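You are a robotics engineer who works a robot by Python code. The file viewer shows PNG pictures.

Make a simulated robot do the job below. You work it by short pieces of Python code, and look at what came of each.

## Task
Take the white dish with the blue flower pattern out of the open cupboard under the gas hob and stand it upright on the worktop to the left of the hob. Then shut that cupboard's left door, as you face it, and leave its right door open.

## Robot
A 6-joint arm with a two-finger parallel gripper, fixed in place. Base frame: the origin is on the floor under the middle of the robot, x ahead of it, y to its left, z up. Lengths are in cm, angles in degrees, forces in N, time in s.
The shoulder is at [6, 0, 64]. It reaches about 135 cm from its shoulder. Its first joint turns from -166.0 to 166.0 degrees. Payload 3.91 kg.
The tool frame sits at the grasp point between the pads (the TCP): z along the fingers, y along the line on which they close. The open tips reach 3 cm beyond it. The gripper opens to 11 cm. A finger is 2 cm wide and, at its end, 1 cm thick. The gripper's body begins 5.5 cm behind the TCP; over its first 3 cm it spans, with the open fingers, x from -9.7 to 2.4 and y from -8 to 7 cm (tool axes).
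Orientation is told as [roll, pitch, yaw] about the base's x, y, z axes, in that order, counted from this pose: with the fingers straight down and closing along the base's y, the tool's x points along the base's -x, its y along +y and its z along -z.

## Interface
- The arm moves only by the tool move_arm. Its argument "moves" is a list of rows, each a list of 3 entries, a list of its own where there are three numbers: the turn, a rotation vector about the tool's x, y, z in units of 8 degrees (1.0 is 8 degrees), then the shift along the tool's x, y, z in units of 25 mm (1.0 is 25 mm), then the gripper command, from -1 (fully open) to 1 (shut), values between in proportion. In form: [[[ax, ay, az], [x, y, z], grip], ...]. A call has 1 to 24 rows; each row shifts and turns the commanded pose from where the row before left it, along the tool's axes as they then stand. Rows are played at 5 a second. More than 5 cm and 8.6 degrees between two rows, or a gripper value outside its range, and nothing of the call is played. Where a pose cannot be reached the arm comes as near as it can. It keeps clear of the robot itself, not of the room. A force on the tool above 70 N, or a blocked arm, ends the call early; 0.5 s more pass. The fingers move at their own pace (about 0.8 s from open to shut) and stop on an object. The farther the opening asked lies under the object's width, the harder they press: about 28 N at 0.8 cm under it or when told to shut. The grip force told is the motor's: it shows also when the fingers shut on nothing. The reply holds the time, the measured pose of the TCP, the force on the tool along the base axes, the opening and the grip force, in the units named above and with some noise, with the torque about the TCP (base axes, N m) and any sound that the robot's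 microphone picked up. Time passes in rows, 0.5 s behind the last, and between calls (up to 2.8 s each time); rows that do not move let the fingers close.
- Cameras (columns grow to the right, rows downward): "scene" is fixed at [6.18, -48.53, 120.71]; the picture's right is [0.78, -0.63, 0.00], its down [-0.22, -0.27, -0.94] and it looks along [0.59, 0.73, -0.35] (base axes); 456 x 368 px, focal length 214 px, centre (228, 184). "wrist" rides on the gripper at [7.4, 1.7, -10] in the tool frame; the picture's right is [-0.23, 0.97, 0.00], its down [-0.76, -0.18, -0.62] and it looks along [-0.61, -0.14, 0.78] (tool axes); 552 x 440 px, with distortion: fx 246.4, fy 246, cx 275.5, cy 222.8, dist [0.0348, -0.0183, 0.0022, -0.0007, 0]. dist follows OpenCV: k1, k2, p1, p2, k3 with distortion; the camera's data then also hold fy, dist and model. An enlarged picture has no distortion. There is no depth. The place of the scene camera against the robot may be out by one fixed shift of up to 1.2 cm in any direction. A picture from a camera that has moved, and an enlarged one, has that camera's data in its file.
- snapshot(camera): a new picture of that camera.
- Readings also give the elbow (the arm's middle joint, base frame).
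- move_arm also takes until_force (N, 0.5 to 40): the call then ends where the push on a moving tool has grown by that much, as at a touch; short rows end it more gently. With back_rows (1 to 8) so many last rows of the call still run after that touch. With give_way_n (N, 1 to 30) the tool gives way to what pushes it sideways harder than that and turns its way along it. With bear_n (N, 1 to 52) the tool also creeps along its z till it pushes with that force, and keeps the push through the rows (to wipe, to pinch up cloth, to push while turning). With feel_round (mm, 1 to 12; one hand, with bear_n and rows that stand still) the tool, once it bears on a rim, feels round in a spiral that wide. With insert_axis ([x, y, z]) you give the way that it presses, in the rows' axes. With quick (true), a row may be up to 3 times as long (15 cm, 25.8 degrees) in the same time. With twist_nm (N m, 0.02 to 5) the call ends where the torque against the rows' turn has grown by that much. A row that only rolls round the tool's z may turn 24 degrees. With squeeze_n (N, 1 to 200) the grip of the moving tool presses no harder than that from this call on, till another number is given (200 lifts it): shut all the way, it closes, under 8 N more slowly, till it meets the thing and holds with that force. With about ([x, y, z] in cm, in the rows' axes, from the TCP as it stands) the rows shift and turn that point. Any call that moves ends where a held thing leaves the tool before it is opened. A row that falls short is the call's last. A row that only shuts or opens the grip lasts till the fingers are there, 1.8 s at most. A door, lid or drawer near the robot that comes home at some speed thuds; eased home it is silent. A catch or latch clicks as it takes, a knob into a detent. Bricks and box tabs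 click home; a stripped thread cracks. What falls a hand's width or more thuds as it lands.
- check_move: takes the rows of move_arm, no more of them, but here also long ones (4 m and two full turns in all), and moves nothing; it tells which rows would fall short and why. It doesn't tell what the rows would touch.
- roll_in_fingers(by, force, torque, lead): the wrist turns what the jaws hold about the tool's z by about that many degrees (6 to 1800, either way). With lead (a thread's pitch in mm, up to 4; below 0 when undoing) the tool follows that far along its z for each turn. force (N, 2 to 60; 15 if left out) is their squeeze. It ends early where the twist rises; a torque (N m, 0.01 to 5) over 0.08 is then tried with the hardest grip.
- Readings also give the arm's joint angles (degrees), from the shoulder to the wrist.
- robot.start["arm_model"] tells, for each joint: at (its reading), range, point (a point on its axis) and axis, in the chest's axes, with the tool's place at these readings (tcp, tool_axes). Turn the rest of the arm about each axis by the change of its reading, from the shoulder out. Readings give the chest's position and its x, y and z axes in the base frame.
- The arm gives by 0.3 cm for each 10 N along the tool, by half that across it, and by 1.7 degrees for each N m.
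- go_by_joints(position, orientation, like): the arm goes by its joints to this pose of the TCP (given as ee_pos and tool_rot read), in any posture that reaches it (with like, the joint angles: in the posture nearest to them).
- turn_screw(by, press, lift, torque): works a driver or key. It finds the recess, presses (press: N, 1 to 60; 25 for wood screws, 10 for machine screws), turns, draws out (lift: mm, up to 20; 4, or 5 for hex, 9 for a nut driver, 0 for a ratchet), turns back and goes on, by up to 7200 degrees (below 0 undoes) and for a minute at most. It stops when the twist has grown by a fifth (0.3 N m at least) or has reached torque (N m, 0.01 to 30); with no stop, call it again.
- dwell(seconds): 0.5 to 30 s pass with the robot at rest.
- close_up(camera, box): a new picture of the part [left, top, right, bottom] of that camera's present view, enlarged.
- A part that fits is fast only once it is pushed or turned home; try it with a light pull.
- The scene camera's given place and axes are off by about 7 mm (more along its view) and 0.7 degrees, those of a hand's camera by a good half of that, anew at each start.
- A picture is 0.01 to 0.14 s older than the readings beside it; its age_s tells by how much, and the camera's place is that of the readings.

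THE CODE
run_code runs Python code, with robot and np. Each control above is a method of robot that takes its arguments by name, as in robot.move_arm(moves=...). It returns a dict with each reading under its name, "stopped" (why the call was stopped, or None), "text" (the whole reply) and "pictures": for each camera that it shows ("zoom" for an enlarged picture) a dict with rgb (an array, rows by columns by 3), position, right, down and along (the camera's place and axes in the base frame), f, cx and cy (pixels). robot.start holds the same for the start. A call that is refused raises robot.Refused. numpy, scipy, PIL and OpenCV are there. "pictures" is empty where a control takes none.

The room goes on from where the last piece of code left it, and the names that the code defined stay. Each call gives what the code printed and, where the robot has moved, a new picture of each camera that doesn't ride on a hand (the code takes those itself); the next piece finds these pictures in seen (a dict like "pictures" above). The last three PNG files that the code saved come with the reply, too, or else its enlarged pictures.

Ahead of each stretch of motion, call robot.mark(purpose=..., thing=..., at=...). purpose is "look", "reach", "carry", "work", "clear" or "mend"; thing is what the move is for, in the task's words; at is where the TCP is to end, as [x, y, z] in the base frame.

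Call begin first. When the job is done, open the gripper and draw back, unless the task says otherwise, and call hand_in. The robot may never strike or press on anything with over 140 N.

Request:
begin()

```text
The code runs in /workdir/runs/start0.
time: 0.0
ee_pos: [34.18, 43.34, 107.68]
tool_rot: [0.0, 0.1, 0.1]
wrist_force: [-0.3, -0.4, 0.5]
wrist_torque: [-0.03, 0.02, 0.02]
grip_width: 11.0
grip_force: 0.0
joint angles: [-57.0, -7.5, 0.0, 97.1, 0.0, 90.4, 57.0]
elbow: [4.37, -2.52, 123.3]
chest position: [6.12, 0.1, 63.86]
chest axes: [[1.0, 0.0, -0.0017], [0.0, 1.0, -0.0012], [0.0017, 0.0012, 1.0]]
at 0 s; pictures: scene
```

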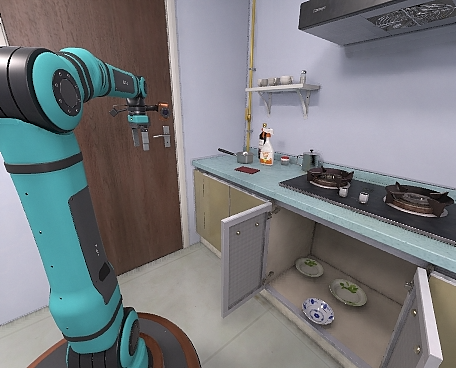

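```python
import numpy as np, json
from PIL import Image
print(robot.start.keys())
print(robot.start['arm_model'])
print(robot.start['text'])
for k,v in robot.start['pictures'].items():
    print(k,{a:b for a,b in v.items() if a!='rgb'})
r=robot.close_up(camera='scene',box=[210,184,456,368])
z=r['pictures']['zoom']; print(z['rgb'].shape,{a:b for a,b in z.items() if a!='rgb'})
Image.fromarray(z['rgb']).save('a.png')
r=robot.close_up(camera='scene',box=[170,110,370,260])
z=r['pictures']['zoom']; print(z['rgb'].shape,{a:b for a,b in z.items() if a!='rgb'})
Image.fromarray(z['rgb']).save('b.png')
r=robot.snapshot(camera='wrist')
z=r['pictures']['wrist']; print(z['rgb'].shape,{a:b for a,b in z.items() if a!='rgb'})
Image.fromarray(z['rgb']).save('c.png')
```

```text
dict_keys(['stopped', 'text', 'time', 'ee_pos', 'tool_rot', 'wrist_force', 'wrist_torque', 'grip_width', 'grip_force', 'joint angles', 'elbow', 'chest position', 'chest axes', 'pictures', 'arm_model'])
{'at': [-57.04, -7.55, 0.0, 97.14, -0.03, 90.37, 57.03], 'range': [[-164.0, 164.0], [-84.0, 118.0], [0.0, 0.0], [2.0, 147.0], [-164.0, 164.0], [-115.0, 115.0], [-172.0, 172.0]], 'point': [[-0.08, -0.06, -14.94], [-0.11, -0.08, 0.06], [-1.41, -2.06, 17.69], [-1.96, -2.83, 59.43], [7.55, 11.82, 64.21], [27.79, 43.04, 64.55], [27.81, 43.05, 57.55]], 'axis': [[0.0017, 0.0012, -1.0], [-0.839, 0.5441, -0.0008], [0.0, 0.0, 0.0], [-0.839, 0.5441, -0.0008], [0.5441, 0.839, 0.009], [-0.839, 0.5441, -0.0014], [0.0025, 0.0013, -1.0]], 'slides': [False, False, False, False, False, False, False], 'tcp': [27.84, 43.07, 44.05], 'tool_axes': [[-1.0, 0.0, -0.0025], [0.0, 1.0, 0.0013], [0.0025, 0.0013, -1.0]]}
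time: 0.0
ee_pos: [34.18, 43.34, 107.68]
tool_rot: [0.0, 0.1, 0.1]
wrist_force: [-0.3, -0.4, 0.5]
wrist_torque: [-0.03, 0.02, 0.02]
grip_width: 11.0
grip_force: 0.0
joint angles: [-57.0, -7.5, 0.0, 97.1, 0.0, 90.4, 57.0]
elbow: [4.37, -2.52, 123.3]
chest position: [6.12, 0.1, 63.86]
chest axes: [[1.0, 0.0, -0.0017], [0.0, 1.0, -0.0012], [0.0017, 0.0012, 1.0]]
scene {'position': array([  6.18, -48.53, 120.71]), 'right': array([ 0.7787, -0.6274,  0.    ]), 'down': array([-0.2172, -0.2695, -0.9382]), 'along': array([ 0.5887,  0.7305, -0.3461]), 'f': 214.2, 'cx': 228.0, 'cy': 184.0, 'age_s': 0.101}
wrist {'position': array([ 26.75,  45.11, 117.67]), 'right': array([ 2.278e-01,  9.738e-01, -7.000e-04]), 'down': array([ 0.7616, -0.1777,  0.6233]), 'along': array([ 0.6068, -0.1425, -0.7821]), 'f': 246.4, 'cx': 275.5, 'cy': 222.8, 'fy': 246.0, 'dist': array([ 0.0348, -0.0183,  0.0022, -0.0007,  0.    ]), 'model': 'radial', 'age_s': 0.086}
(368, 456, 3) {'position': array([  6.18, -48.53, 120.71]), 'right': array([ 0.7787, -0.6274,  0.    ]), 'down': array([-0.2172, -0.2695, -0.9382]), 'along': array([ 0.5887,  0.7305, -0.3461]), 'f': 397.1, 'cx': 33.4, 'cy': 26.9, 'age_s': 0.101}
(368, 456, 3) {'position': array([  6.18, -48.53, 120.71]), 'right': array([ 0.7787, -0.6274,  0.    ]), 'down': array([-0.2172, -0.2695, -0.9382]), 'along': array([ 0.5887,  0.7305, -0.3461]), 'f': 488.5, 'cx': 132.2, 'cy': 181.7, 'age_s': 0.101}
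(440, 552, 3) {'position': array([ 26.75,  45.11, 117.67]), 'right': array([ 2.278e-01,  9.738e-01, -7.000e-04]), 'down': array([ 0.7616, -0.1777,  0.6233]), 'along': array([ 0.6068, -0.1425, -0.7821]), 'f': 246.4, 'cx': 275.5, 'cy': 222.8, 'fy': 246.0, 'dist': array([ 0.0348, -0.0183,  0.0022, -0.0007,  0.    ]), 'model': 'radial', 'age_s': 0.086}
at 0 s; pictures: a.png, b.png, c.png
```

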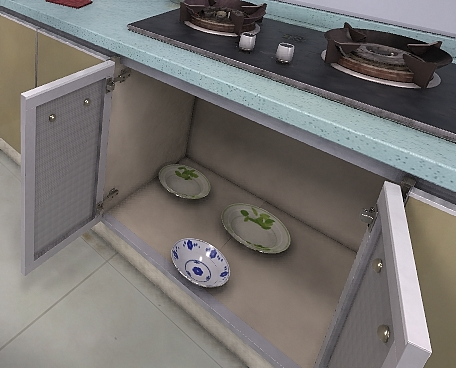

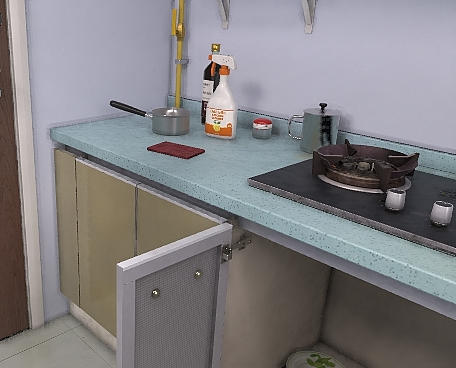

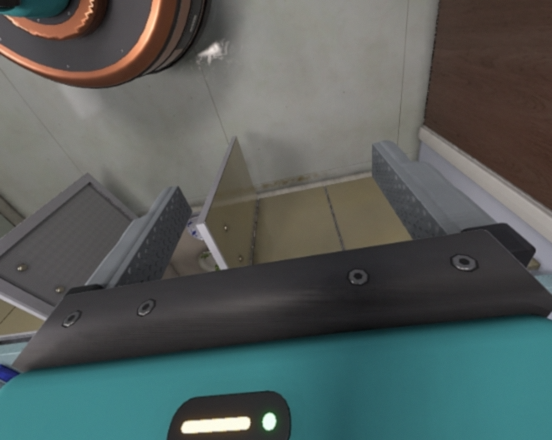

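```python
import cv2
def cam(z): return {a:b for a,b in z.items() if a!='rgb'}
def ray(c,u,v):
    fx=c['f']; fy=c.get('fy',fx)
    if 'dist' in c and c['dist'] is not None:
        K=np.array([[fx,0,c['cx']],[0,fy,c['cy']],[0,0,1.]])
        p=cv2.undistortPoints(np.array([[[u,v]]],float),K,np.array(c['dist'],float))[0,0]
        x,y=p
    else:
        x=(u-c['cx'])/fx; y=(v-c['cy'])/fy
    d=np.array(c['right'])*x+np.array(c['down'])*y+np.array(c['along'])
    return np.array(c['position'],float),d/np.linalg.norm(d)
def onz(c,u,v,z):
    o,d=ray(c,u,v); return o+d*(z-o[2])/d[2]
def onplane(c,u,v,n,k):
    o,d=ray(c,u,v); n=np.array(n,float); return o+d*(k-n@o)/(n@d)
def tri(*obs):
    A=np.zeros((3,3));b=np.zeros(3);rs=[]
    for c,u,v in obs:
        o,d=ray(c,u,v); P=np.eye(3)-np.outer(d,d); A+=P; b+=P@o; rs.append((o,P))
    p=np.linalg.solve(A,b)
    return p,[round(float(np.linalg.norm(P@(p-o))),2) for o,P in rs]
def proj(c,p):
    q=np.array(p,float)-np.array(c['position']); x=q@c['right'];y=q@c['down'];z=q@c['along']
    x/=z;y/=z
    if 'dist' in c and c['dist'] is not None:
        k1,k2,p1,p2,k3=c['dist']; r2=x*x+y*y; s=1+k1*r2+k2*r2*r2+k3*r2**3
        x,y=x*s+2*p1*x*y+p2*(r2+2*x*x), y*s+p1*(r2+2*y*y)+2*p2*x*y
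    return np.array([c['cx']+c['f']*x,c['cy']+c.get('fy',c['f'])*y])
Z={}
def zoom(camera,box,name,up=2):
    r=robot.close_up(camera=camera,box=box); z=r['pictures']['zoom']; Z[name]=z
    im=Image.fromarray(z['rgb']); im=im.resize((im.width*up,im.height*up),Image.LANCZOS); im.save(name+'.png')
    print(name,z['rgb'].shape,z['f'],z['cx'],z['cy'])
    return z
zoom('scene',[280,280,356,340],'dish')
zoom('scene',[210,190,335,330],'ldoor')
zoom('wrist',[160,120,340,280],'wl')
```

```text
dish (368, 456, 3) 1285.5 -312.0 -572.0
ldoor (368, 456, 3) 563.2 111.0 -15.8
wl (443, 552, 3) 683.2 345.5 284.6
at 0 s; pictures: dish.png, ldoor.png, wl.png
```

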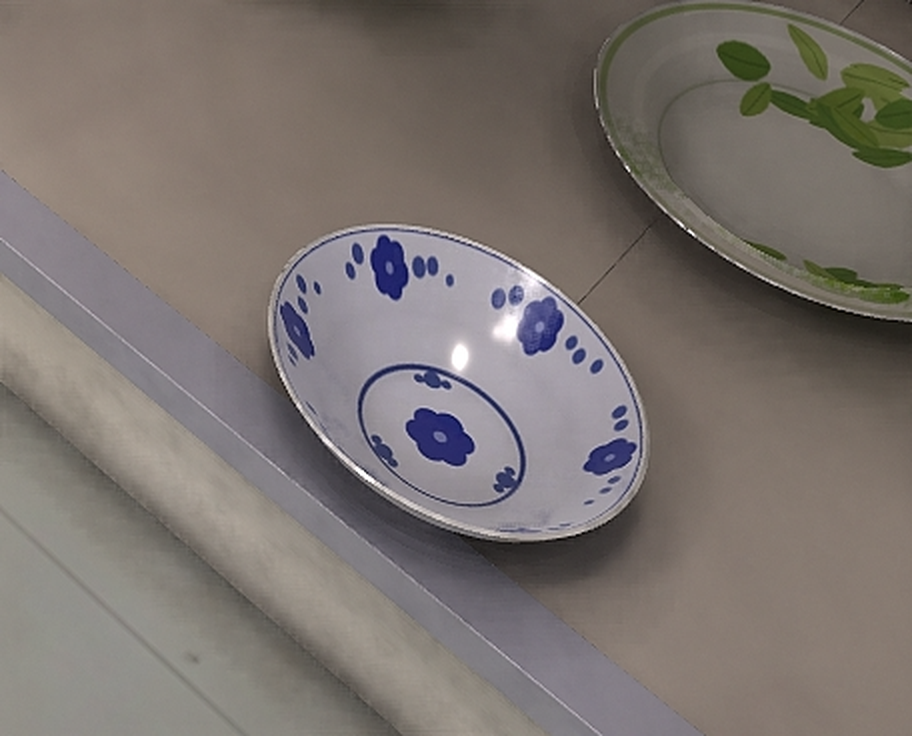

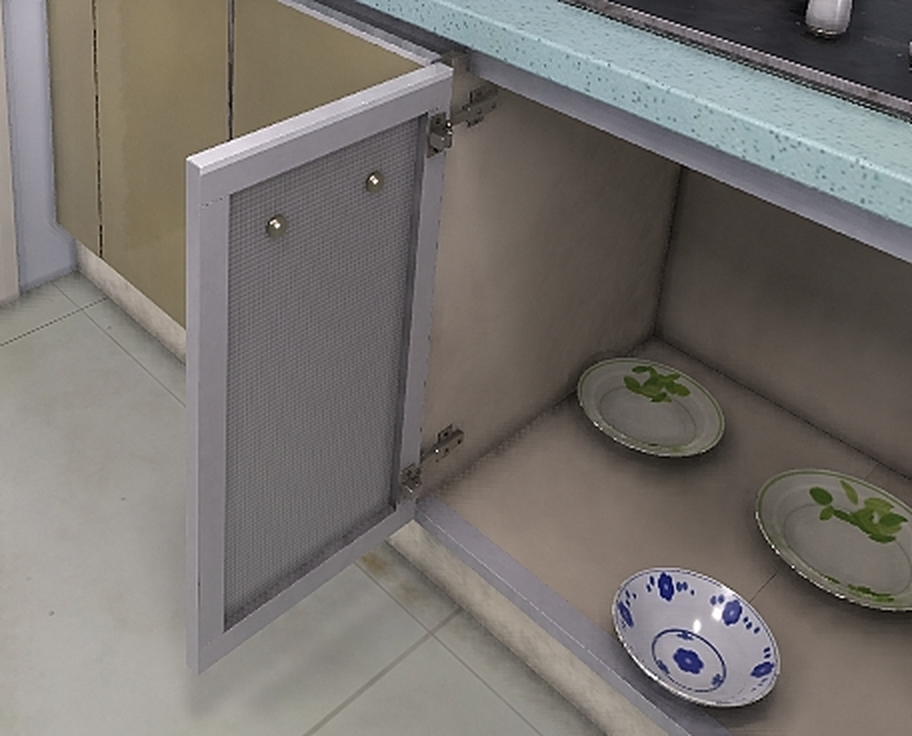

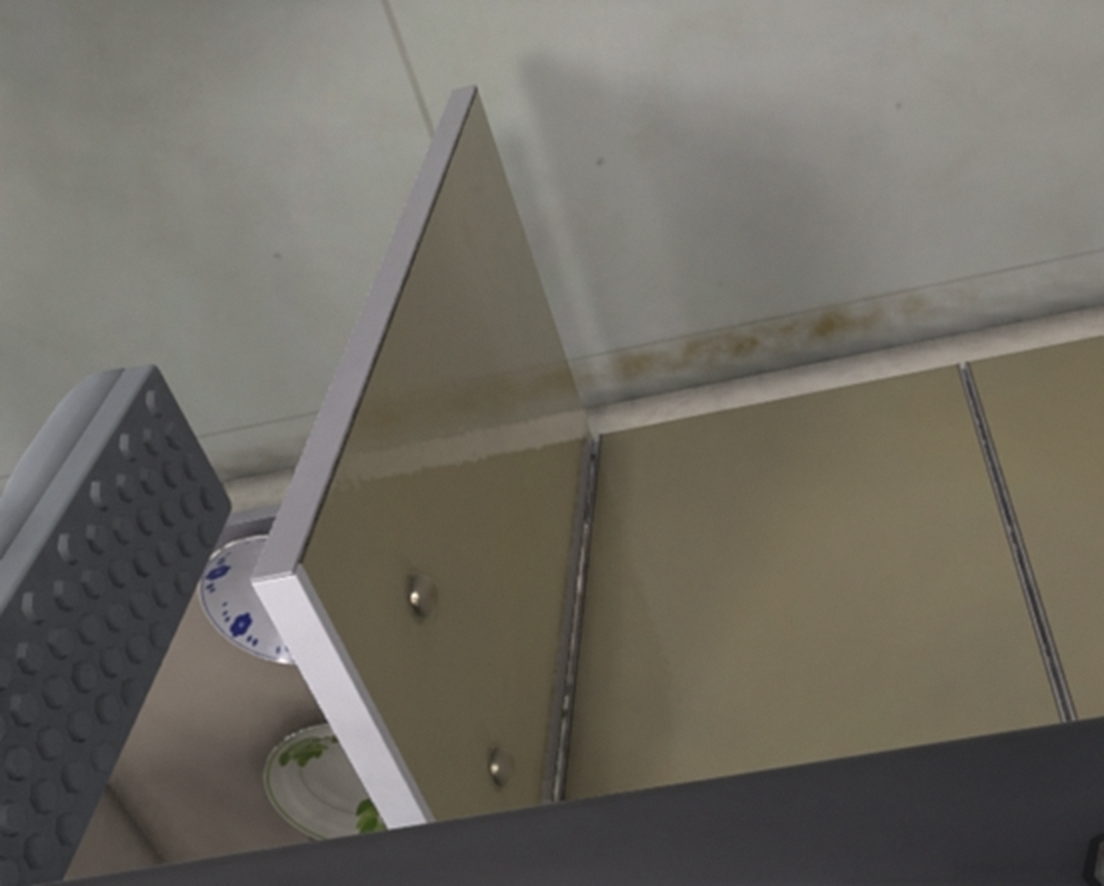

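```python
def o(name,u,v,up=2): return (Z[name],(u+.5)/up-.5,(v+.5)/up-.5)
np.set_printoptions(precision=2,suppress=True)
print('top inner',tri(o('ldoor',202,168),o('wl',252,581)))
print('top outer',tri(o('ldoor',187,159),o('wl',298,573)))
print('bot inner',tri(o('ldoor',199,675),o('wl',452,91)))
print('bot outer',tri(o('ldoor',187,665),o('wl',476,86)))
print('knob1',tri(o('ldoor',276,226),o('wl',420,597)))
print('knob2',tri(o('ldoor',374,181),o('wl',498,767)))
for n,a in [('f1',(390,267)),('f2',(540,326)),('f3',(609,457)),('f0',(297,331))]:
    print(n,tri(o('dish',*a),o('wl',217,572)),tri(o('dish',*a),o('wl',241,625)))
zoom('wrist',[0,150,200,340],'wr')
zoom('scene',[350,250,456,368],'rdoor')
zoom('scene',[185,130,300,220],'top')
```

```text
top inner (array([58.16, 18.27, 71.69]), [0.45, 0.45])
top outer (array([58.18, 20.37, 71.65]), [0.49, 0.49])
bot inner (array([57.9 , 18.65, 11.51]), [0.67, 0.67])
bot outer (array([57.92, 20.55, 11.17]), [0.81, 0.81])
knob1 (array([68.68, 20.24, 60.74]), [0.59, 0.59])
knob2 (array([82.09, 20.23, 60.76]), [0.68, 0.68])
f1 (array([ 89.97, -11.81,  26.24]), [1.08, 1.08]) (array([ 93.49, -11.39,  25.8 ]), [1.27, 1.27])
f2 (array([ 94.87, -15.63,  21.39]), [2.45, 2.45]) (array([ 98.95, -15.32,  20.53]), [0.01, 0.01])
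f3 (array([ 97.92, -18.83,  15.26]), [1.51, 1.51]) (array([102.12, -18.54,  14.44]), [1.11, 1.11])
f0 (array([ 87.38, -10.75,  25.98]), [1.24, 1.24]) (array([ 90.45, -10.27,  25.99]), [3.59, 3.59])
wr (443, 552, 3) 578.6 668.7 170.6
rdoor (368, 456, 3) 668.2 -255.1 -205.8
top (368, 456, 3) 849.5 170.5 219.7
at 0 s; pictures: wr.png, rdoor.png, top.png
```

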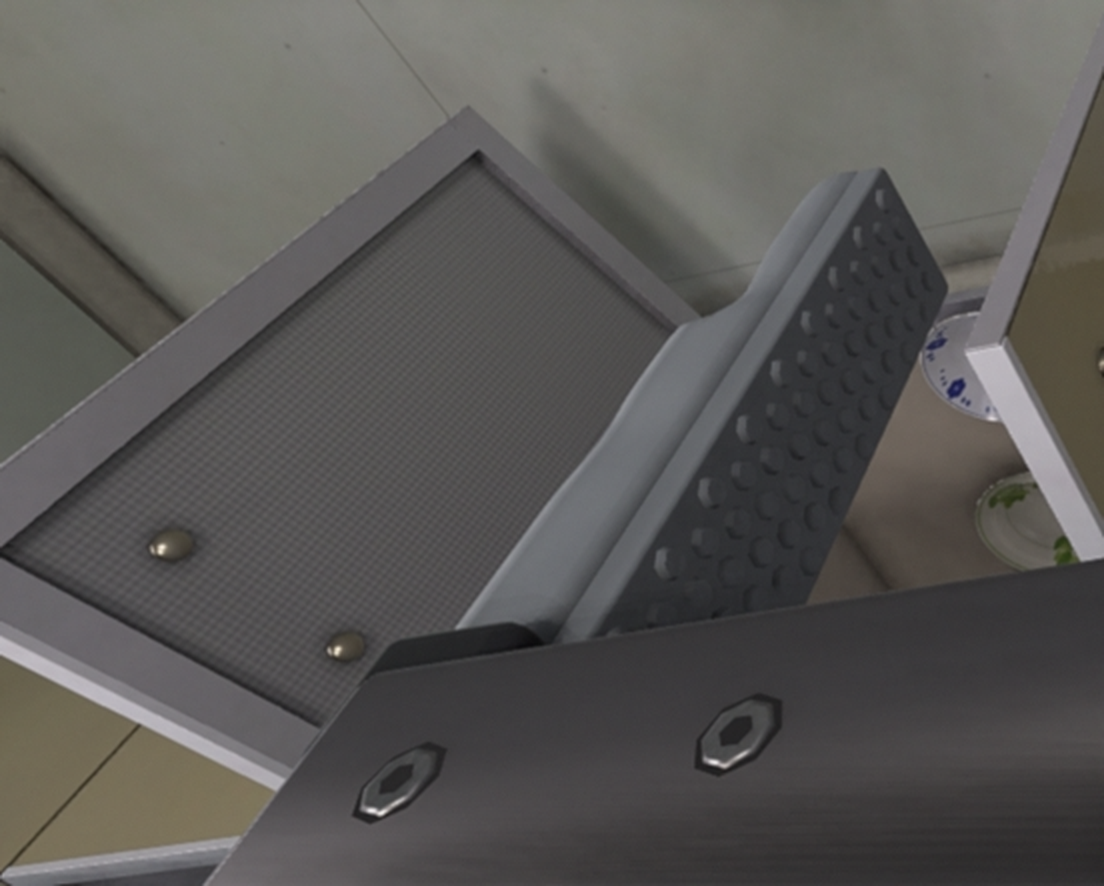

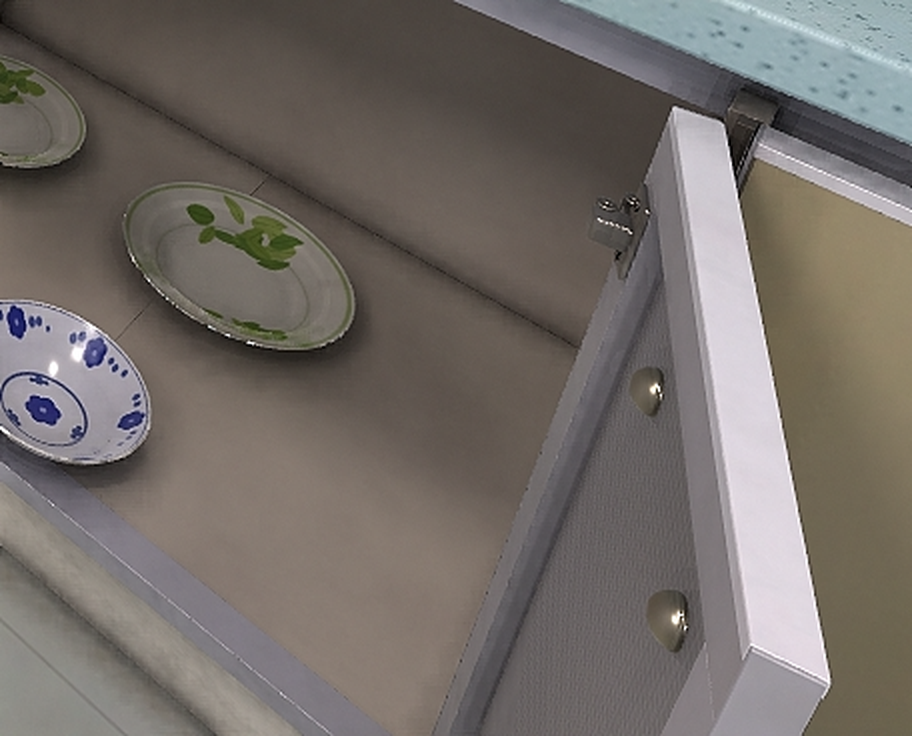

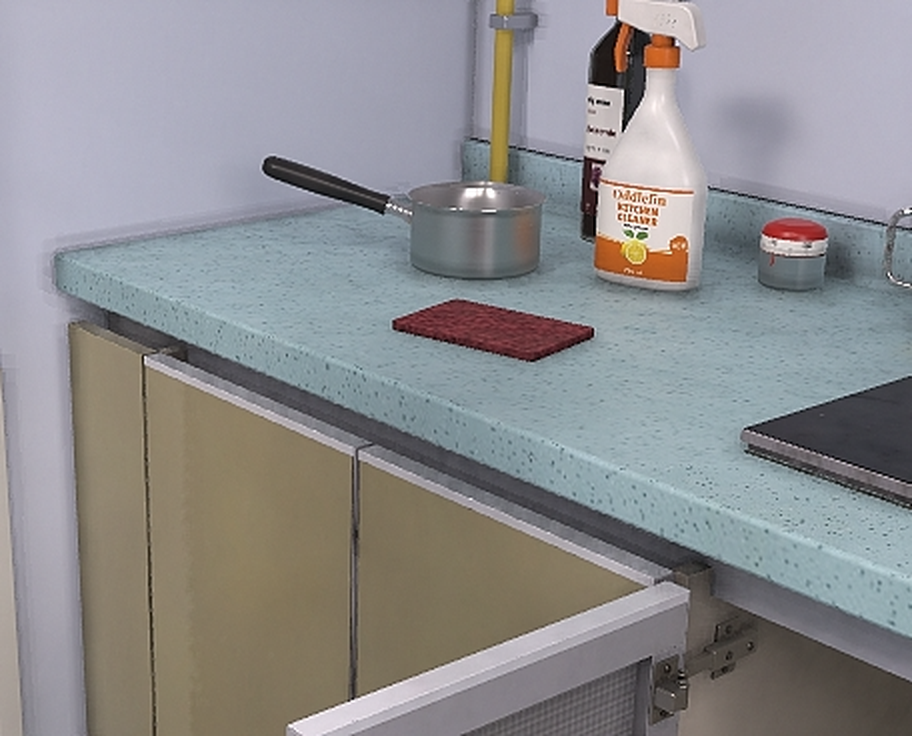

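```python
print('rknob1',tri(o('rdoor',668,620),o('wr',171,545)))
print('rknob2',tri(o('rdoor',648,391),o('wr',345,647)))
def oz(name,u,v,z,up=2): return onz(*o(name,u,v,up),z)
print('Ldoor hinge top inner',oz('ldoor',452,70,71.7),'outer',oz('ldoor',438,62,71.7))
print('neighbour door top front edge',oz('top',147,366,71.7),oz('top',357,458,71.7),oz('top',650,587,71.7))
print('R door top', oz('rdoor',672,107,71.7),oz('rdoor',722,120,71.7),oz('rdoor',750,648,71.7),oz('rdoor',830,683,71.7))
print('right neighbour',oz('rdoor',757,150,71.7),oz('rdoor',910,217,71.7))
print('R door bottom corner wrist',oz('wr',468,106,11.3))
print('neigh bottom wrist',oz('wl',601,435,11.3),oz('wl',961,365,11.3),oz('wl',1100,337,11.3))
print('floor line wrist',oz('wl',570,360,0),oz('wl',1100,250,0))
for zz in (78,79,80,81,82):
    print(zz,'worktop edge',oz('top',58,256,zz),oz('top',500,425,zz),oz('top',910,590,zz), 'hob corner',oz('top',745,450,zz))
```

```text
rknob1 (array([ 68.44, -50.31,  61.6 ]), [0.76, 0.76])
rknob2 (array([ 81.26, -46.95,  61.54]), [0.85, 0.85])
Ldoor hinge top inner [89.08 17.36 71.7 ] outer [89.44 19.52 71.7 ]
neighbour door top front edge [87.89 82.15 71.7 ] [87.86 50.83 71.7 ] [87.76 19.51 71.7 ]
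R door top [ 88.55 -43.61  71.7 ] [ 89.35 -45.45  71.7 ] [ 57.93 -51.88  71.7 ] [ 58.59 -53.77  71.7 ]
right neighbour [ 88.01 -47.03  71.7 ] [ 87.99 -52.43  71.7 ]
R door bottom corner wrist [ 59.58 -53.04  11.3 ]
neigh bottom wrist [91.9  21.22 11.3 ] [92.06 54.37 11.3 ] [92.02 66.53 11.3 ]
floor line wrist [89.72 18.05  0.  ] [89.72 69.22  0.  ]
78 worktop edge [ 90.41 102.43  78.  ] [90.02 36.71 78.  ] [88.82  0.93 78.  ] hob corner [99.98 21.9  78.  ]
79 worktop edge [88.44 98.89 79.  ] [88.06 34.72 79.  ] [86.89 -0.23 79.  ] hob corner [97.78 20.25 79.  ]
80 worktop edge [86.46 95.36 80.  ] [86.09 32.72 80.  ] [84.95 -1.39 80.  ] hob corner [95.59 18.6  80.  ]
81 worktop edge [84.49 91.83 81.  ] [84.13 30.72 81.  ] [83.02 -2.55 81.  ] hob corner [93.39 16.95 81.  ]
82 worktop edge [82.52 88.29 82.  ] [82.17 28.73 82.  ] [81.08 -3.7  82.  ] hob corner [91.19 15.3  82.  ]
at 0 s; pictures: none, as the robot has not moved
```

```python
zoom('scene',[104,90,180,151],'hand')
zoom('scene',[0,30,200,190],'arm')
print(proj(Z['hand'],[34.18,43.34,107.68])*2, proj(Z['hand'],[34.18,43.34+5.5,104.68])*2,proj(Z['hand'],[34.18,43.34-5.5,104.68])*2, proj(Z['hand'],[26.75,45.11,117.67])*2)
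zoom('scene',[240,240,380,353],'floor')
```

```text
hand (368, 456, 3) 1285.5 744.0 565.0
arm (368, 456, 3) 488.5 519.8 352.7
[442.27 586.77] [403.79 653.02] [509.89 697.53] [141.07 283.62]
floor (368, 456, 3) 697.7 -39.0 -182.4
at 0 s; pictures: hand.png, arm.png, floor.png
```

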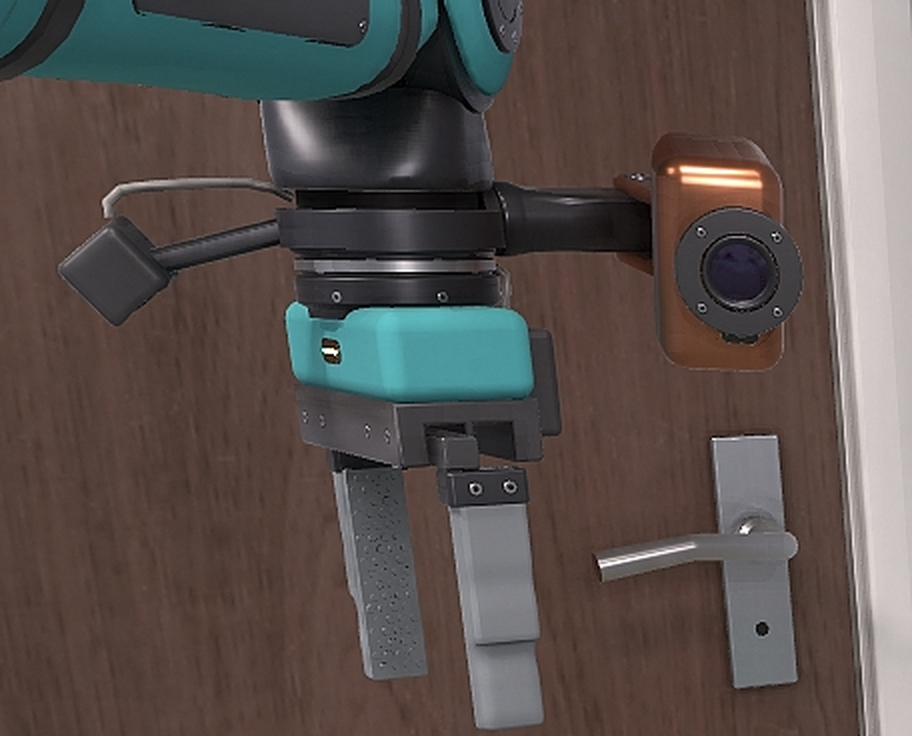

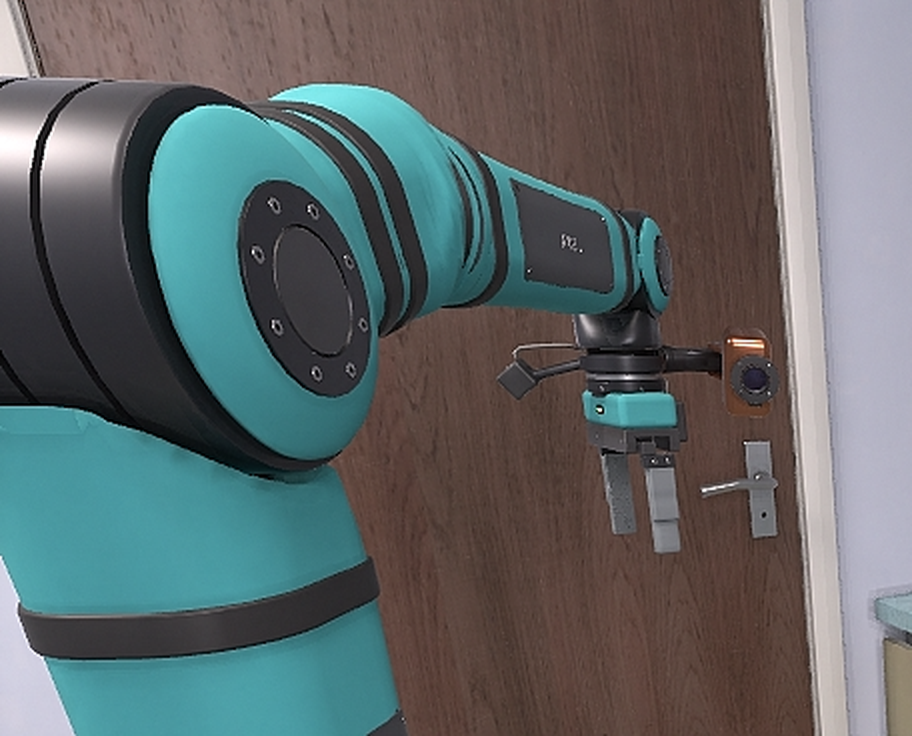

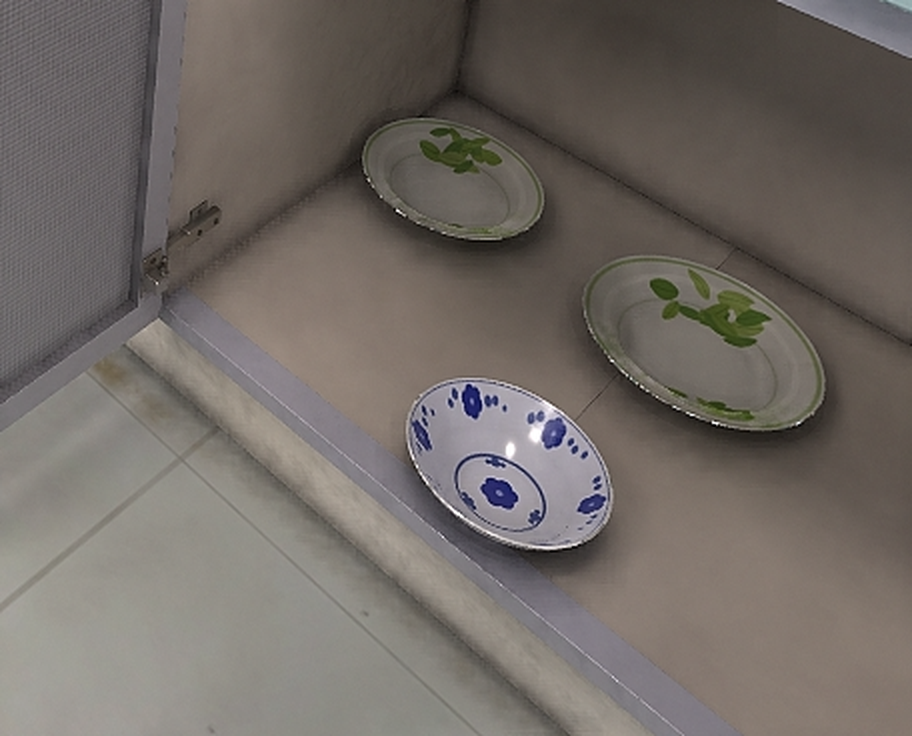

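```python
from scipy.optimize import least_squares
rim=[(268,325),(280,275),(310,243),(380,223),(450,232),(520,263),(580,306),(625,365),(650,440),(638,490),(600,526),(535,542),(470,535),(400,505),(340,457),(290,392)]
ring=[(360,410),(375,375),(415,365),(470,382),(510,420),(524,465),(508,496),(470,506),(420,493),(378,455)]
def circ(name,pts,z):
    P=np.array([oz(name,u,v,z)[:2] for u,v in pts])
    f=lambda q:np.linalg.norm(P-q[:2],axis=1)-q[2]
    s=least_squares(f,[*P.mean(0),8]); return s.x,np.abs(s.fun).max()
for z in (15,16,17,18,19,20,21): print(z,'rim',circ('dish',rim,z))
for z in (11,12,13,14,15,16): print(z,'ring',circ('dish',ring,z),'centre',oz('dish',440,437,z))
for z in (11,12,13,14): print(z,'sill front',oz('dish',0,240,z),oz('dish',595,735,z),'sill back',oz('dish',0,170,z),oz('dish',703,735,z))
for x in (88,89,90,91): print(x,'top rail lower edge',onplane(*o('ldoor',480,78),[1,0,0],x),onplane(*o('ldoor',910,262),[1,0,0],x))
```

```text
15 rim (array([ 98.72, -12.26,   8.05]), np.float64(0.15809960550478142))
16 rim (array([ 97.84, -12.61,   7.98]), np.float64(0.15660400805079622))
17 rim (array([ 96.97, -12.95,   7.9 ]), np.float64(0.15510841058568836))
18 rim (array([ 96.09, -13.29,   7.82]), np.float64(0.15361281315067288))
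19 rim (array([ 95.22, -13.64,   7.75]), np.float64(0.15211721574053794))
20 rim (array([ 94.34, -13.98,   7.67]), np.float64(0.1506216182636555))
21 rim (array([ 93.47, -14.32,   7.6 ]), np.float64(0.1491260208374463))
11 ring (array([ 98.8 , -12.18,   3.55]), np.float64(0.06028957772740773)) centre [ 98.59 -12.24  11.  ]
12 ring (array([ 97.95, -12.51,   3.52]), np.float64(0.05974004189890092)) centre [ 97.74 -12.57  12.  ]
13 ring (array([ 97.11, -12.84,   3.49]), np.float64(0.05919050602867637)) centre [ 96.9 -12.9  13. ]
14 ring (array([ 96.26, -13.17,   3.45]), np.float64(0.05864097018811565)) centre [ 96.06 -13.23  14.  ]
15 ring (array([ 95.42, -13.5 ,   3.42]), np.float64(0.058091434335914904)) centre [ 95.22 -13.56  15.  ]
16 ring (array([ 94.57, -13.83,   3.39]), np.float64(0.05754189848100255)) centre [ 94.37 -13.89  16.  ]
11 sill front [91.36  7.34 11.  ] [ 91.16 -23.41  11.  ] sill back [94.78 10.04 11.  ] [ 94.64 -26.21  11.  ]
12 sill front [90.58  6.83 12.  ] [ 90.39 -23.63  12.  ] sill back [93.97  9.51 12.  ] [ 93.83 -26.41  12.  ]
13 sill front [89.8   6.32 13.  ] [ 89.61 -23.86  13.  ] sill back [93.16  8.97 13.  ] [ 93.03 -26.62  13.  ]
14 sill front [89.03  5.81 14.  ] [ 88.84 -24.09  14.  ] sill back [92.36  8.44 14.  ] [ 92.22 -26.82  14.  ]
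88 top rail lower edge [88.   13.02 72.76] [ 88.   -26.    72.78]
89 top rail lower edge [89.   13.78 72.18] [ 89.   -25.72  72.19]
90 top rail lower edge [90.   14.53 71.59] [ 90.   -25.45  71.6 ]
91 top rail lower edge [91.   15.28 71.  ] [ 91.   -25.17  71.02]
at 0 s; pictures: none, as the robot has not moved
```

```python
from scipy.spatial.transform import Rotation as Rot, Slerp
AM=robot.start['arm_model']
CP=np.array(robot.start['chest position']); CA=np.array(robot.start['chest axes']).T
R0=np.diag([-1.,1,-1])
def R_of(rpy): return Rot.from_euler('xyz',rpy,degrees=True).as_matrix()@R0
def rpy_of(R): return Rot.from_matrix(R@R0.T).as_euler('xyz',degrees=True)
def fk(q,full=False):
    R=np.eye(3);t=np.zeros(3);pts=[]
    for i in range(7):
        a=np.array(AM['axis'][i]);p=np.array(AM['point'][i])
        pts.append(CP+CA@(R@p+t))
        if np.linalg.norm(a)<.5: continue
        Ri=Rot.from_rotvec(a/np.linalg.norm(a)*np.radians(q[i]-AM['at'][i])).as_matrix()
        t=t+R@(p-Ri@p); R=R@Ri
    P=CP+CA@(R@np.array(AM['tcp'])+t); RR=CA@R@np.array(AM['tool_axes']).T
    RR=Rot.from_matrix(RR).as_matrix()
    return (P,RR,np.array(pts)) if full else (P,RR)
IDX=[0,1,3,4,5,6]
def ik(P,R,q0,w=0.002):
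    q0=np.array(q0,float)
    def f(x):
        q=q0.copy();q[IDX]=x;p,r=fk(q)
        return np.r_[p-P,np.degrees(Rot.from_matrix(r@R.T).as_rotvec()),w*(x-q0[IDX])]
    s=least_squares(f,q0[IDX]);q=q0.copy();q[IDX]=s.x;return q,np.abs(s.fun[:6]).max()
def Rg(az,a):
    # fingers point along azimuth az, a degrees below level; close in the upright plane; hand camera on the left
    c,s=np.cos(np.radians(a)),np.sin(np.radians(a))
    return Rot.from_euler('z',az,degrees=True).as_matrix()@np.array([[0,1,0],[s,0,c],[c,0,-s]]).T
def cyl(r,az,z): return np.array([6+r*np.cos(np.radians(az)),r*np.sin(np.radians(az)),z])
q0=np.array(robot.start['joint angles'])
print(fk(q0))
for r,az,z,a in [(84,-8.3,17.5,48),(72,-8.3,31,48),(62,-8.3,45,48),(60,-8.3,60,48),(60,-8.3,75,48),(62,0,88,48),(96,23,84,48)]:
    q,e=ik(cyl(r,az,z),Rg(az,a),[-az,40,0,100,0,0,90],0.01); print(r,az,z,q,round(e,2),fk(q,True)[2][[3,5]].ravel())
```

```text
(array([ 34.08,  43.24, 107.8 ]), array([[-1.,  0., -0.],
       [ 0.,  1., -0.],
       [ 0., -0., -1.]]))
84 -8.3 17.5 [  8.32  64.16   0.   104.92  -0.03 -31.09  90.  ] 0.0 [ 60.8   -7.98  85.59  75.55 -10.15  32.74]
72 -8.3 31 [  8.33  48.15   0.   125.09  -0.03 -35.24  90.  ] 0.01 [ 52.76  -6.81 100.03  63.68  -8.42  46.24]
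62 -8.3 45 [  8.33  29.74   0.   139.4   -0.04 -31.14  90.01] 0.01 [ 39.08  -4.81 113.1   53.78  -6.97  60.23]
60 -8.3 60 [  8.33  11.3    0.   140.26  -0.11 -13.57  90.07] 0.01 [ 22.    -2.31 121.15  51.8   -6.68  75.23]
60 -8.3 75 [  8.33  -2.09   0.   133.99   0.24   6.09  89.73] 0.01 [  8.45  -0.32 123.33  51.8   -6.68  90.23]
62 0 88 [  0.03  -7.19   0.   123.48   0.07  21.7   89.91] 0.01 [  3.18   0.04 123.32  54.29  -0.   103.23]
96 23 84 [-22.99  25.59   0.    86.36   0.03  26.04  89.96] 0.0 [ 33.42  11.66 115.39  81.74  32.15  99.23]
at 0 s; pictures: none, as the robot has not moved
```

```python
ST={'P':np.array(robot.start['ee_pos']),'R':R_of(robot.start['tool_rot']),'q':q0.copy(),'g':-1.}
def g_of(w): return float(np.clip(1-w/5.5,-1,1))
def rows_of(poses,P=None,R=None):
    P=ST['P'] if P is None else P; R=ST['R'] if R is None else R; out=[]
    for p,r,g in poses:
        rv=np.degrees(Rot.from_matrix(R.T@r).as_rotvec()); d=R.T@(p-P)
        out.append([[float(x) for x in rv/8],[float(x) for x in d/2.5],float(g)]); P,R=p,r
    return out
def stats(rows):
    a=np.array([r[0] for r in rows]);b=np.array([r[1] for r in rows])
    print(len(rows),'rows; max turn %.1f, max step %.1f'%(np.linalg.norm(a,axis=1).max()*8,np.linalg.norm(b,axis=1).max()*2.5))
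def upd(r,poses=None):
    Pm=np.array(r['ee_pos']);Rm=R_of(r['tool_rot']);ST['q']=np.array(r['joint angles'])
    if poses is not None and not r['stopped'] and np.linalg.norm(Pm-poses[-1][0])<.6:
        ST['P'],ST['R']=poses[-1][0],poses[-1][1]
    else: ST['P'],ST['R']=Pm,Rm
    if poses is not None: ST['g']=poses[-1][2]
    print(r['text'])
def play(poses,**k):
    rows=rows_of(poses);stats(rows);r=robot.move_arm(moves=rows,**k);upd(r,poses);return r
def ease(n,a=.25):
    t=np.linspace(0,1,2001);v=np.minimum(1,np.minimum(t,1-t)/a+.15);s=np.cumsum(v);s=(s-s[0])/(s[-1]-s[0])
    return np.interp(np.arange(1,n+1)/n,t,s)
q1,e=ik(cyl(59,-6,78),Rg(-6,55),[6,0,0,130,0,15,90],.01);print(q1,e)
leg1=[]
for s in ease(19,.2):
    w=np.array([s,s**1.6,0,s**1.6,s,s**1.3,s]);q=q0+(q1-q0)*w;p,r=fk(q)
    leg1.append((p+(1-s)*(ST['P']-fk(q0)[0]),r,-1+s*(g_of(6)+1)))
for p,r,g in leg1: print(p,r[:,2],round(g,2))
rows=rows_of(leg1);stats(rows);print(robot.check_move(moves=rows)['text'])
```

```text
[  6.03  -4.13   0.   130.34   0.07  18.78  89.9 ] 0.0006808588545084149
[ 35.07  42.89 107.63] [ 0.  0. -1.] -0.98
[ 36.84  42.08 107.39] [ 0.01  0.02 -1.  ] -0.95
[ 39.49  40.83 106.83] [ 0.03  0.04 -1.  ] -0.91
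[ 42.76  39.14 105.88] [ 0.06  0.06 -1.  ] -0.85
[ 46.    37.22 104.69] [ 0.09  0.08 -0.99] -0.8
[ 49.16  35.04 103.3 ] [ 0.12  0.1  -0.99] -0.74
[ 52.19  32.58 101.73] [ 0.16  0.11 -0.98] -0.69
[55.05 29.85 99.99] [ 0.2   0.12 -0.97] -0.63
[57.68 26.85 98.12] [ 0.24  0.13 -0.96] -0.57
[60.04 23.59 96.11] [ 0.29  0.12 -0.95] -0.52
[62.07 20.08 93.98] [ 0.33  0.12 -0.94] -0.46
[63.75 16.37 91.75] [ 0.37  0.11 -0.92] -0.41
[65.01 12.49 89.43] [ 0.41  0.09 -0.91] -0.35
[65.83  8.48 87.03] [ 0.45  0.06 -0.89] -0.29
[66.18  4.41 84.57] [ 0.49  0.04 -0.87] -0.24
[66.03  0.35 82.1 ] [ 0.52  0.   -0.85] -0.18
[65.53 -2.91 80.07] [ 0.55 -0.03 -0.84] -0.14
[65.01 -5.07 78.7 ] [ 0.56 -0.05 -0.83] -0.11
[64.68 -6.17 78.  ] [ 0.57 -0.06 -0.82] -0.09
19 rows; max turn 6.3, max step 4.8
every row is in reach
at 0 s; pictures: scene
```

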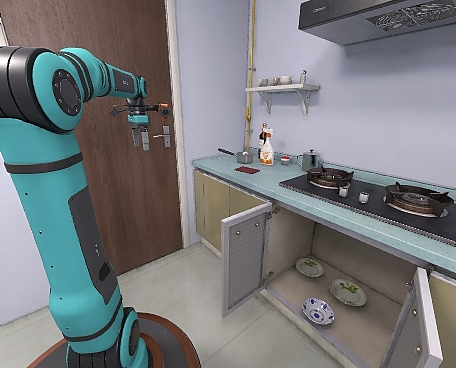

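```python
robot.mark(purpose='reach',thing='white dish with the blue flower pattern',at=[float(x) for x in leg1[-1][0]])
r=play(leg1)
def snap(name,camera='wrist',up=2):
    z=robot.snapshot(camera=camera)['pictures'][camera];Z[name]=z
    im=Image.fromarray(z['rgb']); im.resize((im.width*up,im.height*up),Image.LANCZOS).save(name+'.png');return z
z=snap('w1');print(cam(z)); print(proj(z,[96.5,-13,17.5]))
```

```text
19 rows; max turn 6.3, max step 4.8
time: 5.3
ee_pos: [64.59, -6.26, 78.18]
tool_rot: [35.2, -0.1, -96.1]
wrist_force: [-0.2, 0.2, 0.5]
wrist_torque: [0.03, -0.02, 0.03]
grip_width: 6.01
grip_force: 0.2
joint angles: [6.1, -4.6, 0.0, 130.4, 0.3, 18.9, 89.6]
elbow: [5.8, -0.04, 123.59]
joints allow a turn about the tool's z of: [80.0, -260.0]
chest position: [6.13, -0.11, 63.91]
chest axes: [[1.0, 0.0, -0.0024], [0.0, 1.0, 0.0002], [0.0024, -0.0002, 1.0]]
{'position': array([60.92,  1.51, 87.41]), 'right': array([ 0.77, -0.31,  0.56]), 'down': array([-0.58, -0.71,  0.41]), 'along': array([ 0.27, -0.64, -0.72]), 'f': 246.4, 'cx': 275.5, 'cy': 222.8, 'fy': 246.0, 'dist': array([ 0.03, -0.02,  0.  , -0.  ,  0.  ]), 'model': 'radial', 'age_s': 0.089}
[249.15  84.36]
at 5 s; pictures: scene, w1.png
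```

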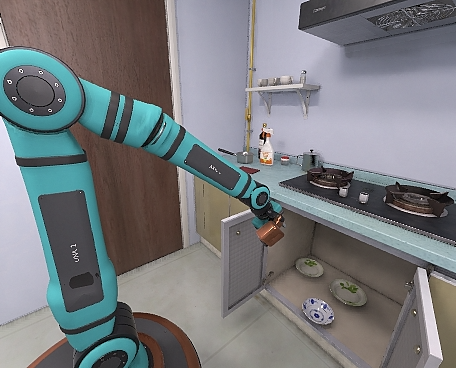

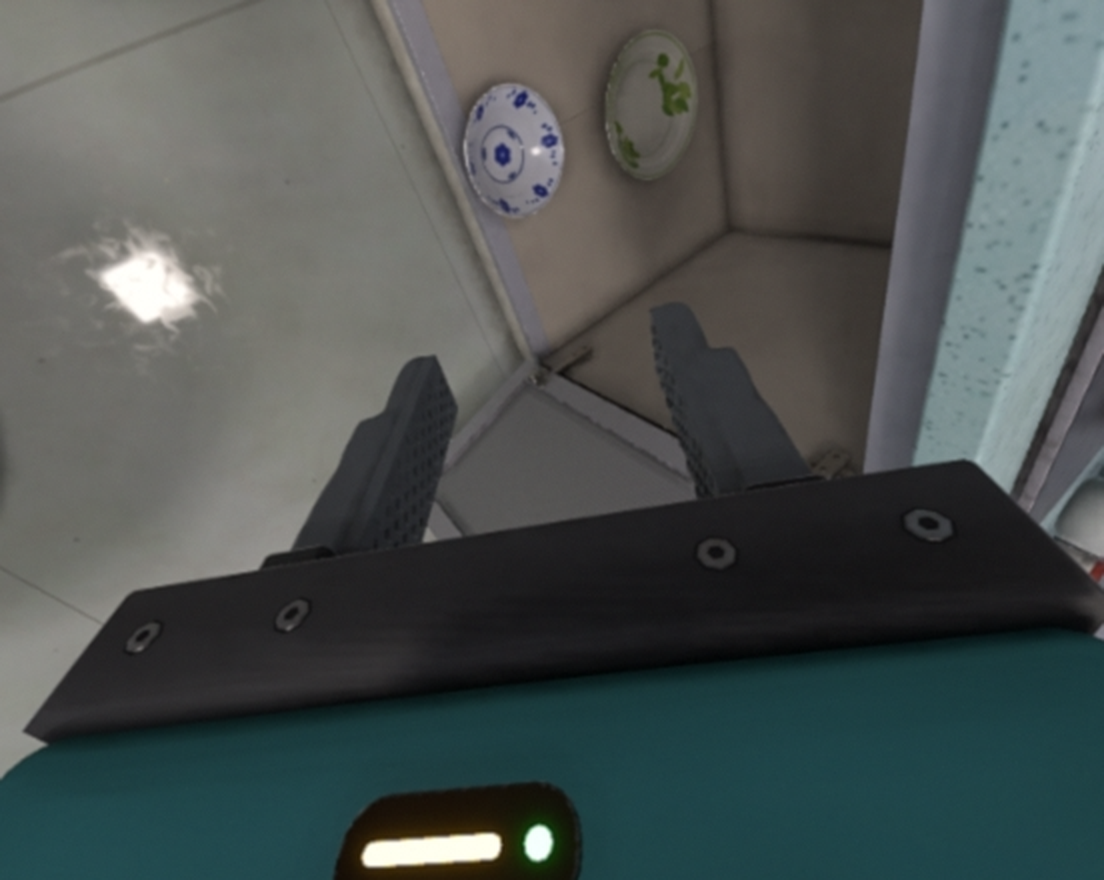

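```python
zoom('wrist',[205,30,310,120],'d1')
zoom('scene',[236,186,312,247],'h1')
def wobs(u,v): return o('w1',u,v)
print('centre',tri(wobs(503,153),o('dish',440,437)))
print('f1',tri(wobs(520,98),o('dish',390,267)))
print('f2',tri(wobs(549,140),o('dish',540,326)),tri(wobs(549,140),o('wl',241,625)))
print('f3',tri(wobs(541,190),o('dish',609,457)),tri(wobs(541,190),o('wl',217,572)))
# worktop edge lines as planes
def plane(ob1,ob2):
    o1,d1=ray(*ob1);o2,d2=ray(*ob2);n=np.cross(d1,d2);n/=np.linalg.norm(n);return n,n@o1
def line_at(pa,pb,y):
    A=np.array([pa[0],pb[0],[0,1,0]]);return np.linalg.solve(A,[pa[1],pb[1],y])
for nm,a,b in [('lower edge',(wobs(1007,2),wobs(916,460)),(o('ldoor',470,50),o('ldoor',910,232))),
               ('upper edge',(wobs(1098,60),wobs(975,460)),(o('top',500,425),o('top',910,590))),
               ('rail lower',(wobs(922,2),wobs(865,468)),(o('ldoor',480,78),o('ldoor',910,262)))]:
    print(nm,[line_at(plane(*a),plane(*b),y) for y in (0,-20)])
```

```text
d1 (443, 552, 3) 1228.3 364.9 953.8
h1 (368, 456, 3) 1285.5 -48.0 -11.0
centre (array([100.76, -12.25,  10.01]), [1.16, 1.16])
f1 (array([104.89,  -6.72,  12.7 ]), [1.07, 1.07])
f2 (array([107.28, -13.09,  13.08]), [1.16, 1.16]) (array([ 96.18, -10.85,  28.11]), [2.35, 2.35])
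f3 (array([103.12, -18.59,  13.34]), [1.23, 1.23]) (array([101.58, -19.86,  12.4 ]), [3.01, 3.01])
lower edge [array([77.19,  0.  , 81.21]), array([ 75.48, -20.  ,  82.09])]
upper edge [array([81.07,  0.  , 82.07]), array([ 79.42, -20.  ,  82.59])]
rail lower [array([73.66,  0.  , 81.17]), array([ 72.27, -20.  ,  81.99])]
at 5 s; pictures: d1.png, h1.png
```

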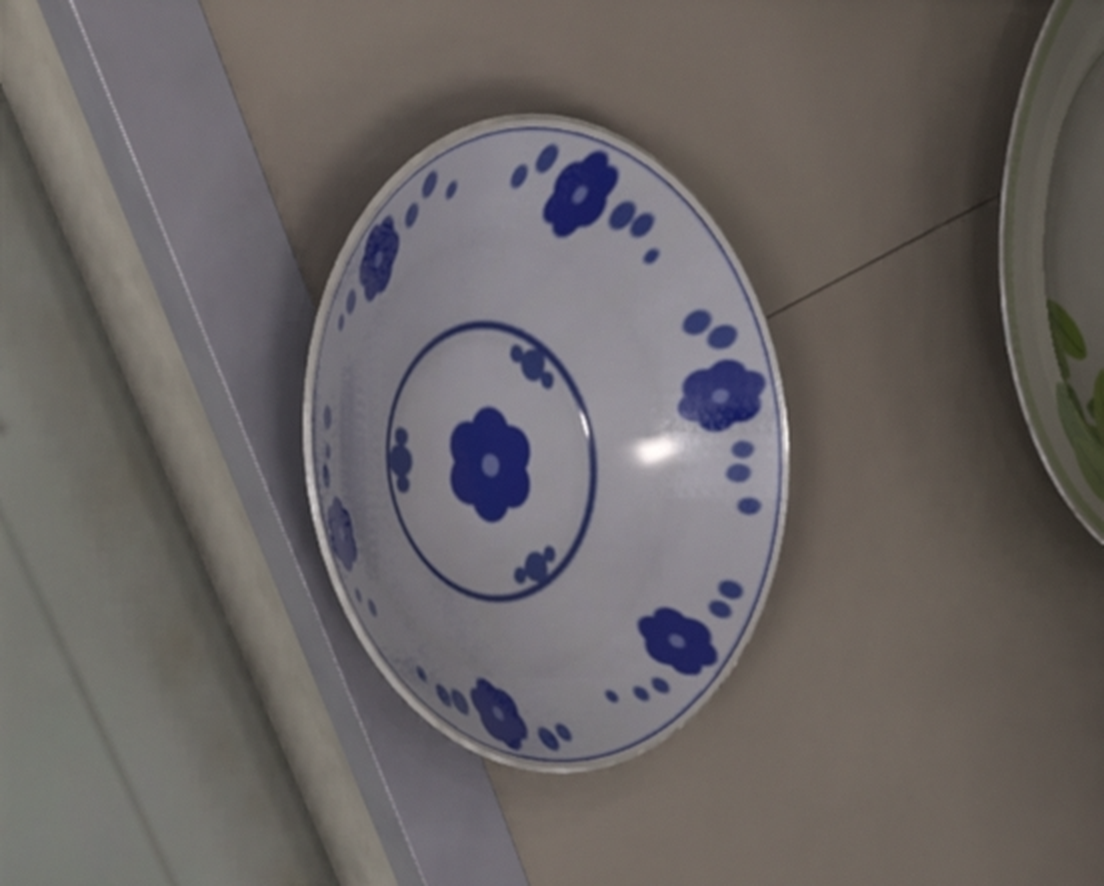

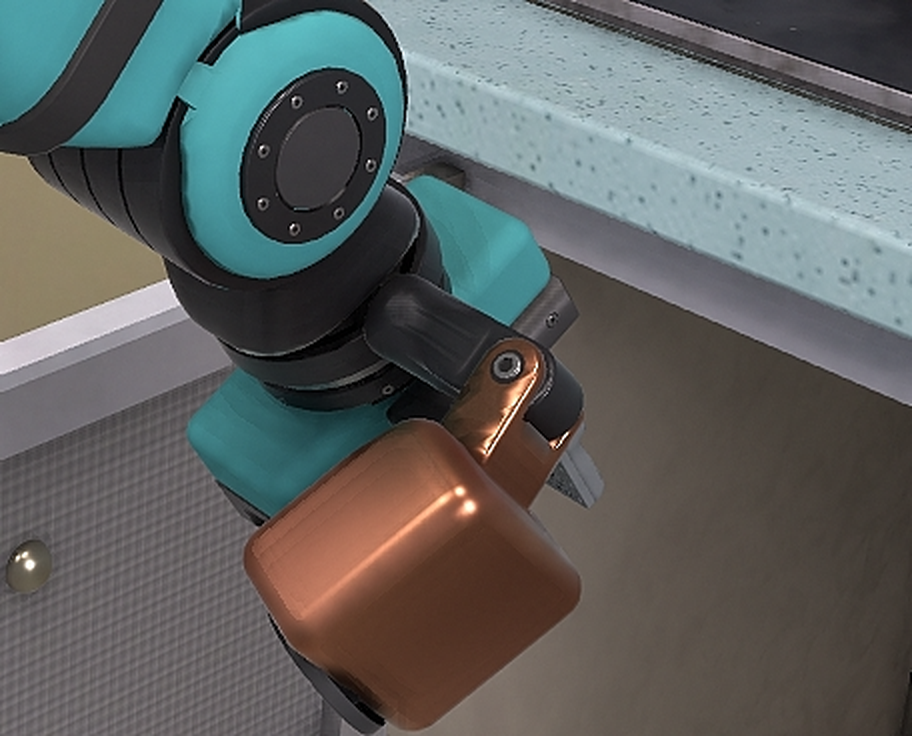

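```python
zoom('wrist',[200,140,370,276],'fing')
zoom('wrist',[280,0,400,100],'g1')
```

```text
fing (443, 552, 3) 802.6 245.2 269.6
g1 (443, 552, 3) 1101.0 -9.9 988.1
at 5 s; pictures: fing.png, g1.png
```

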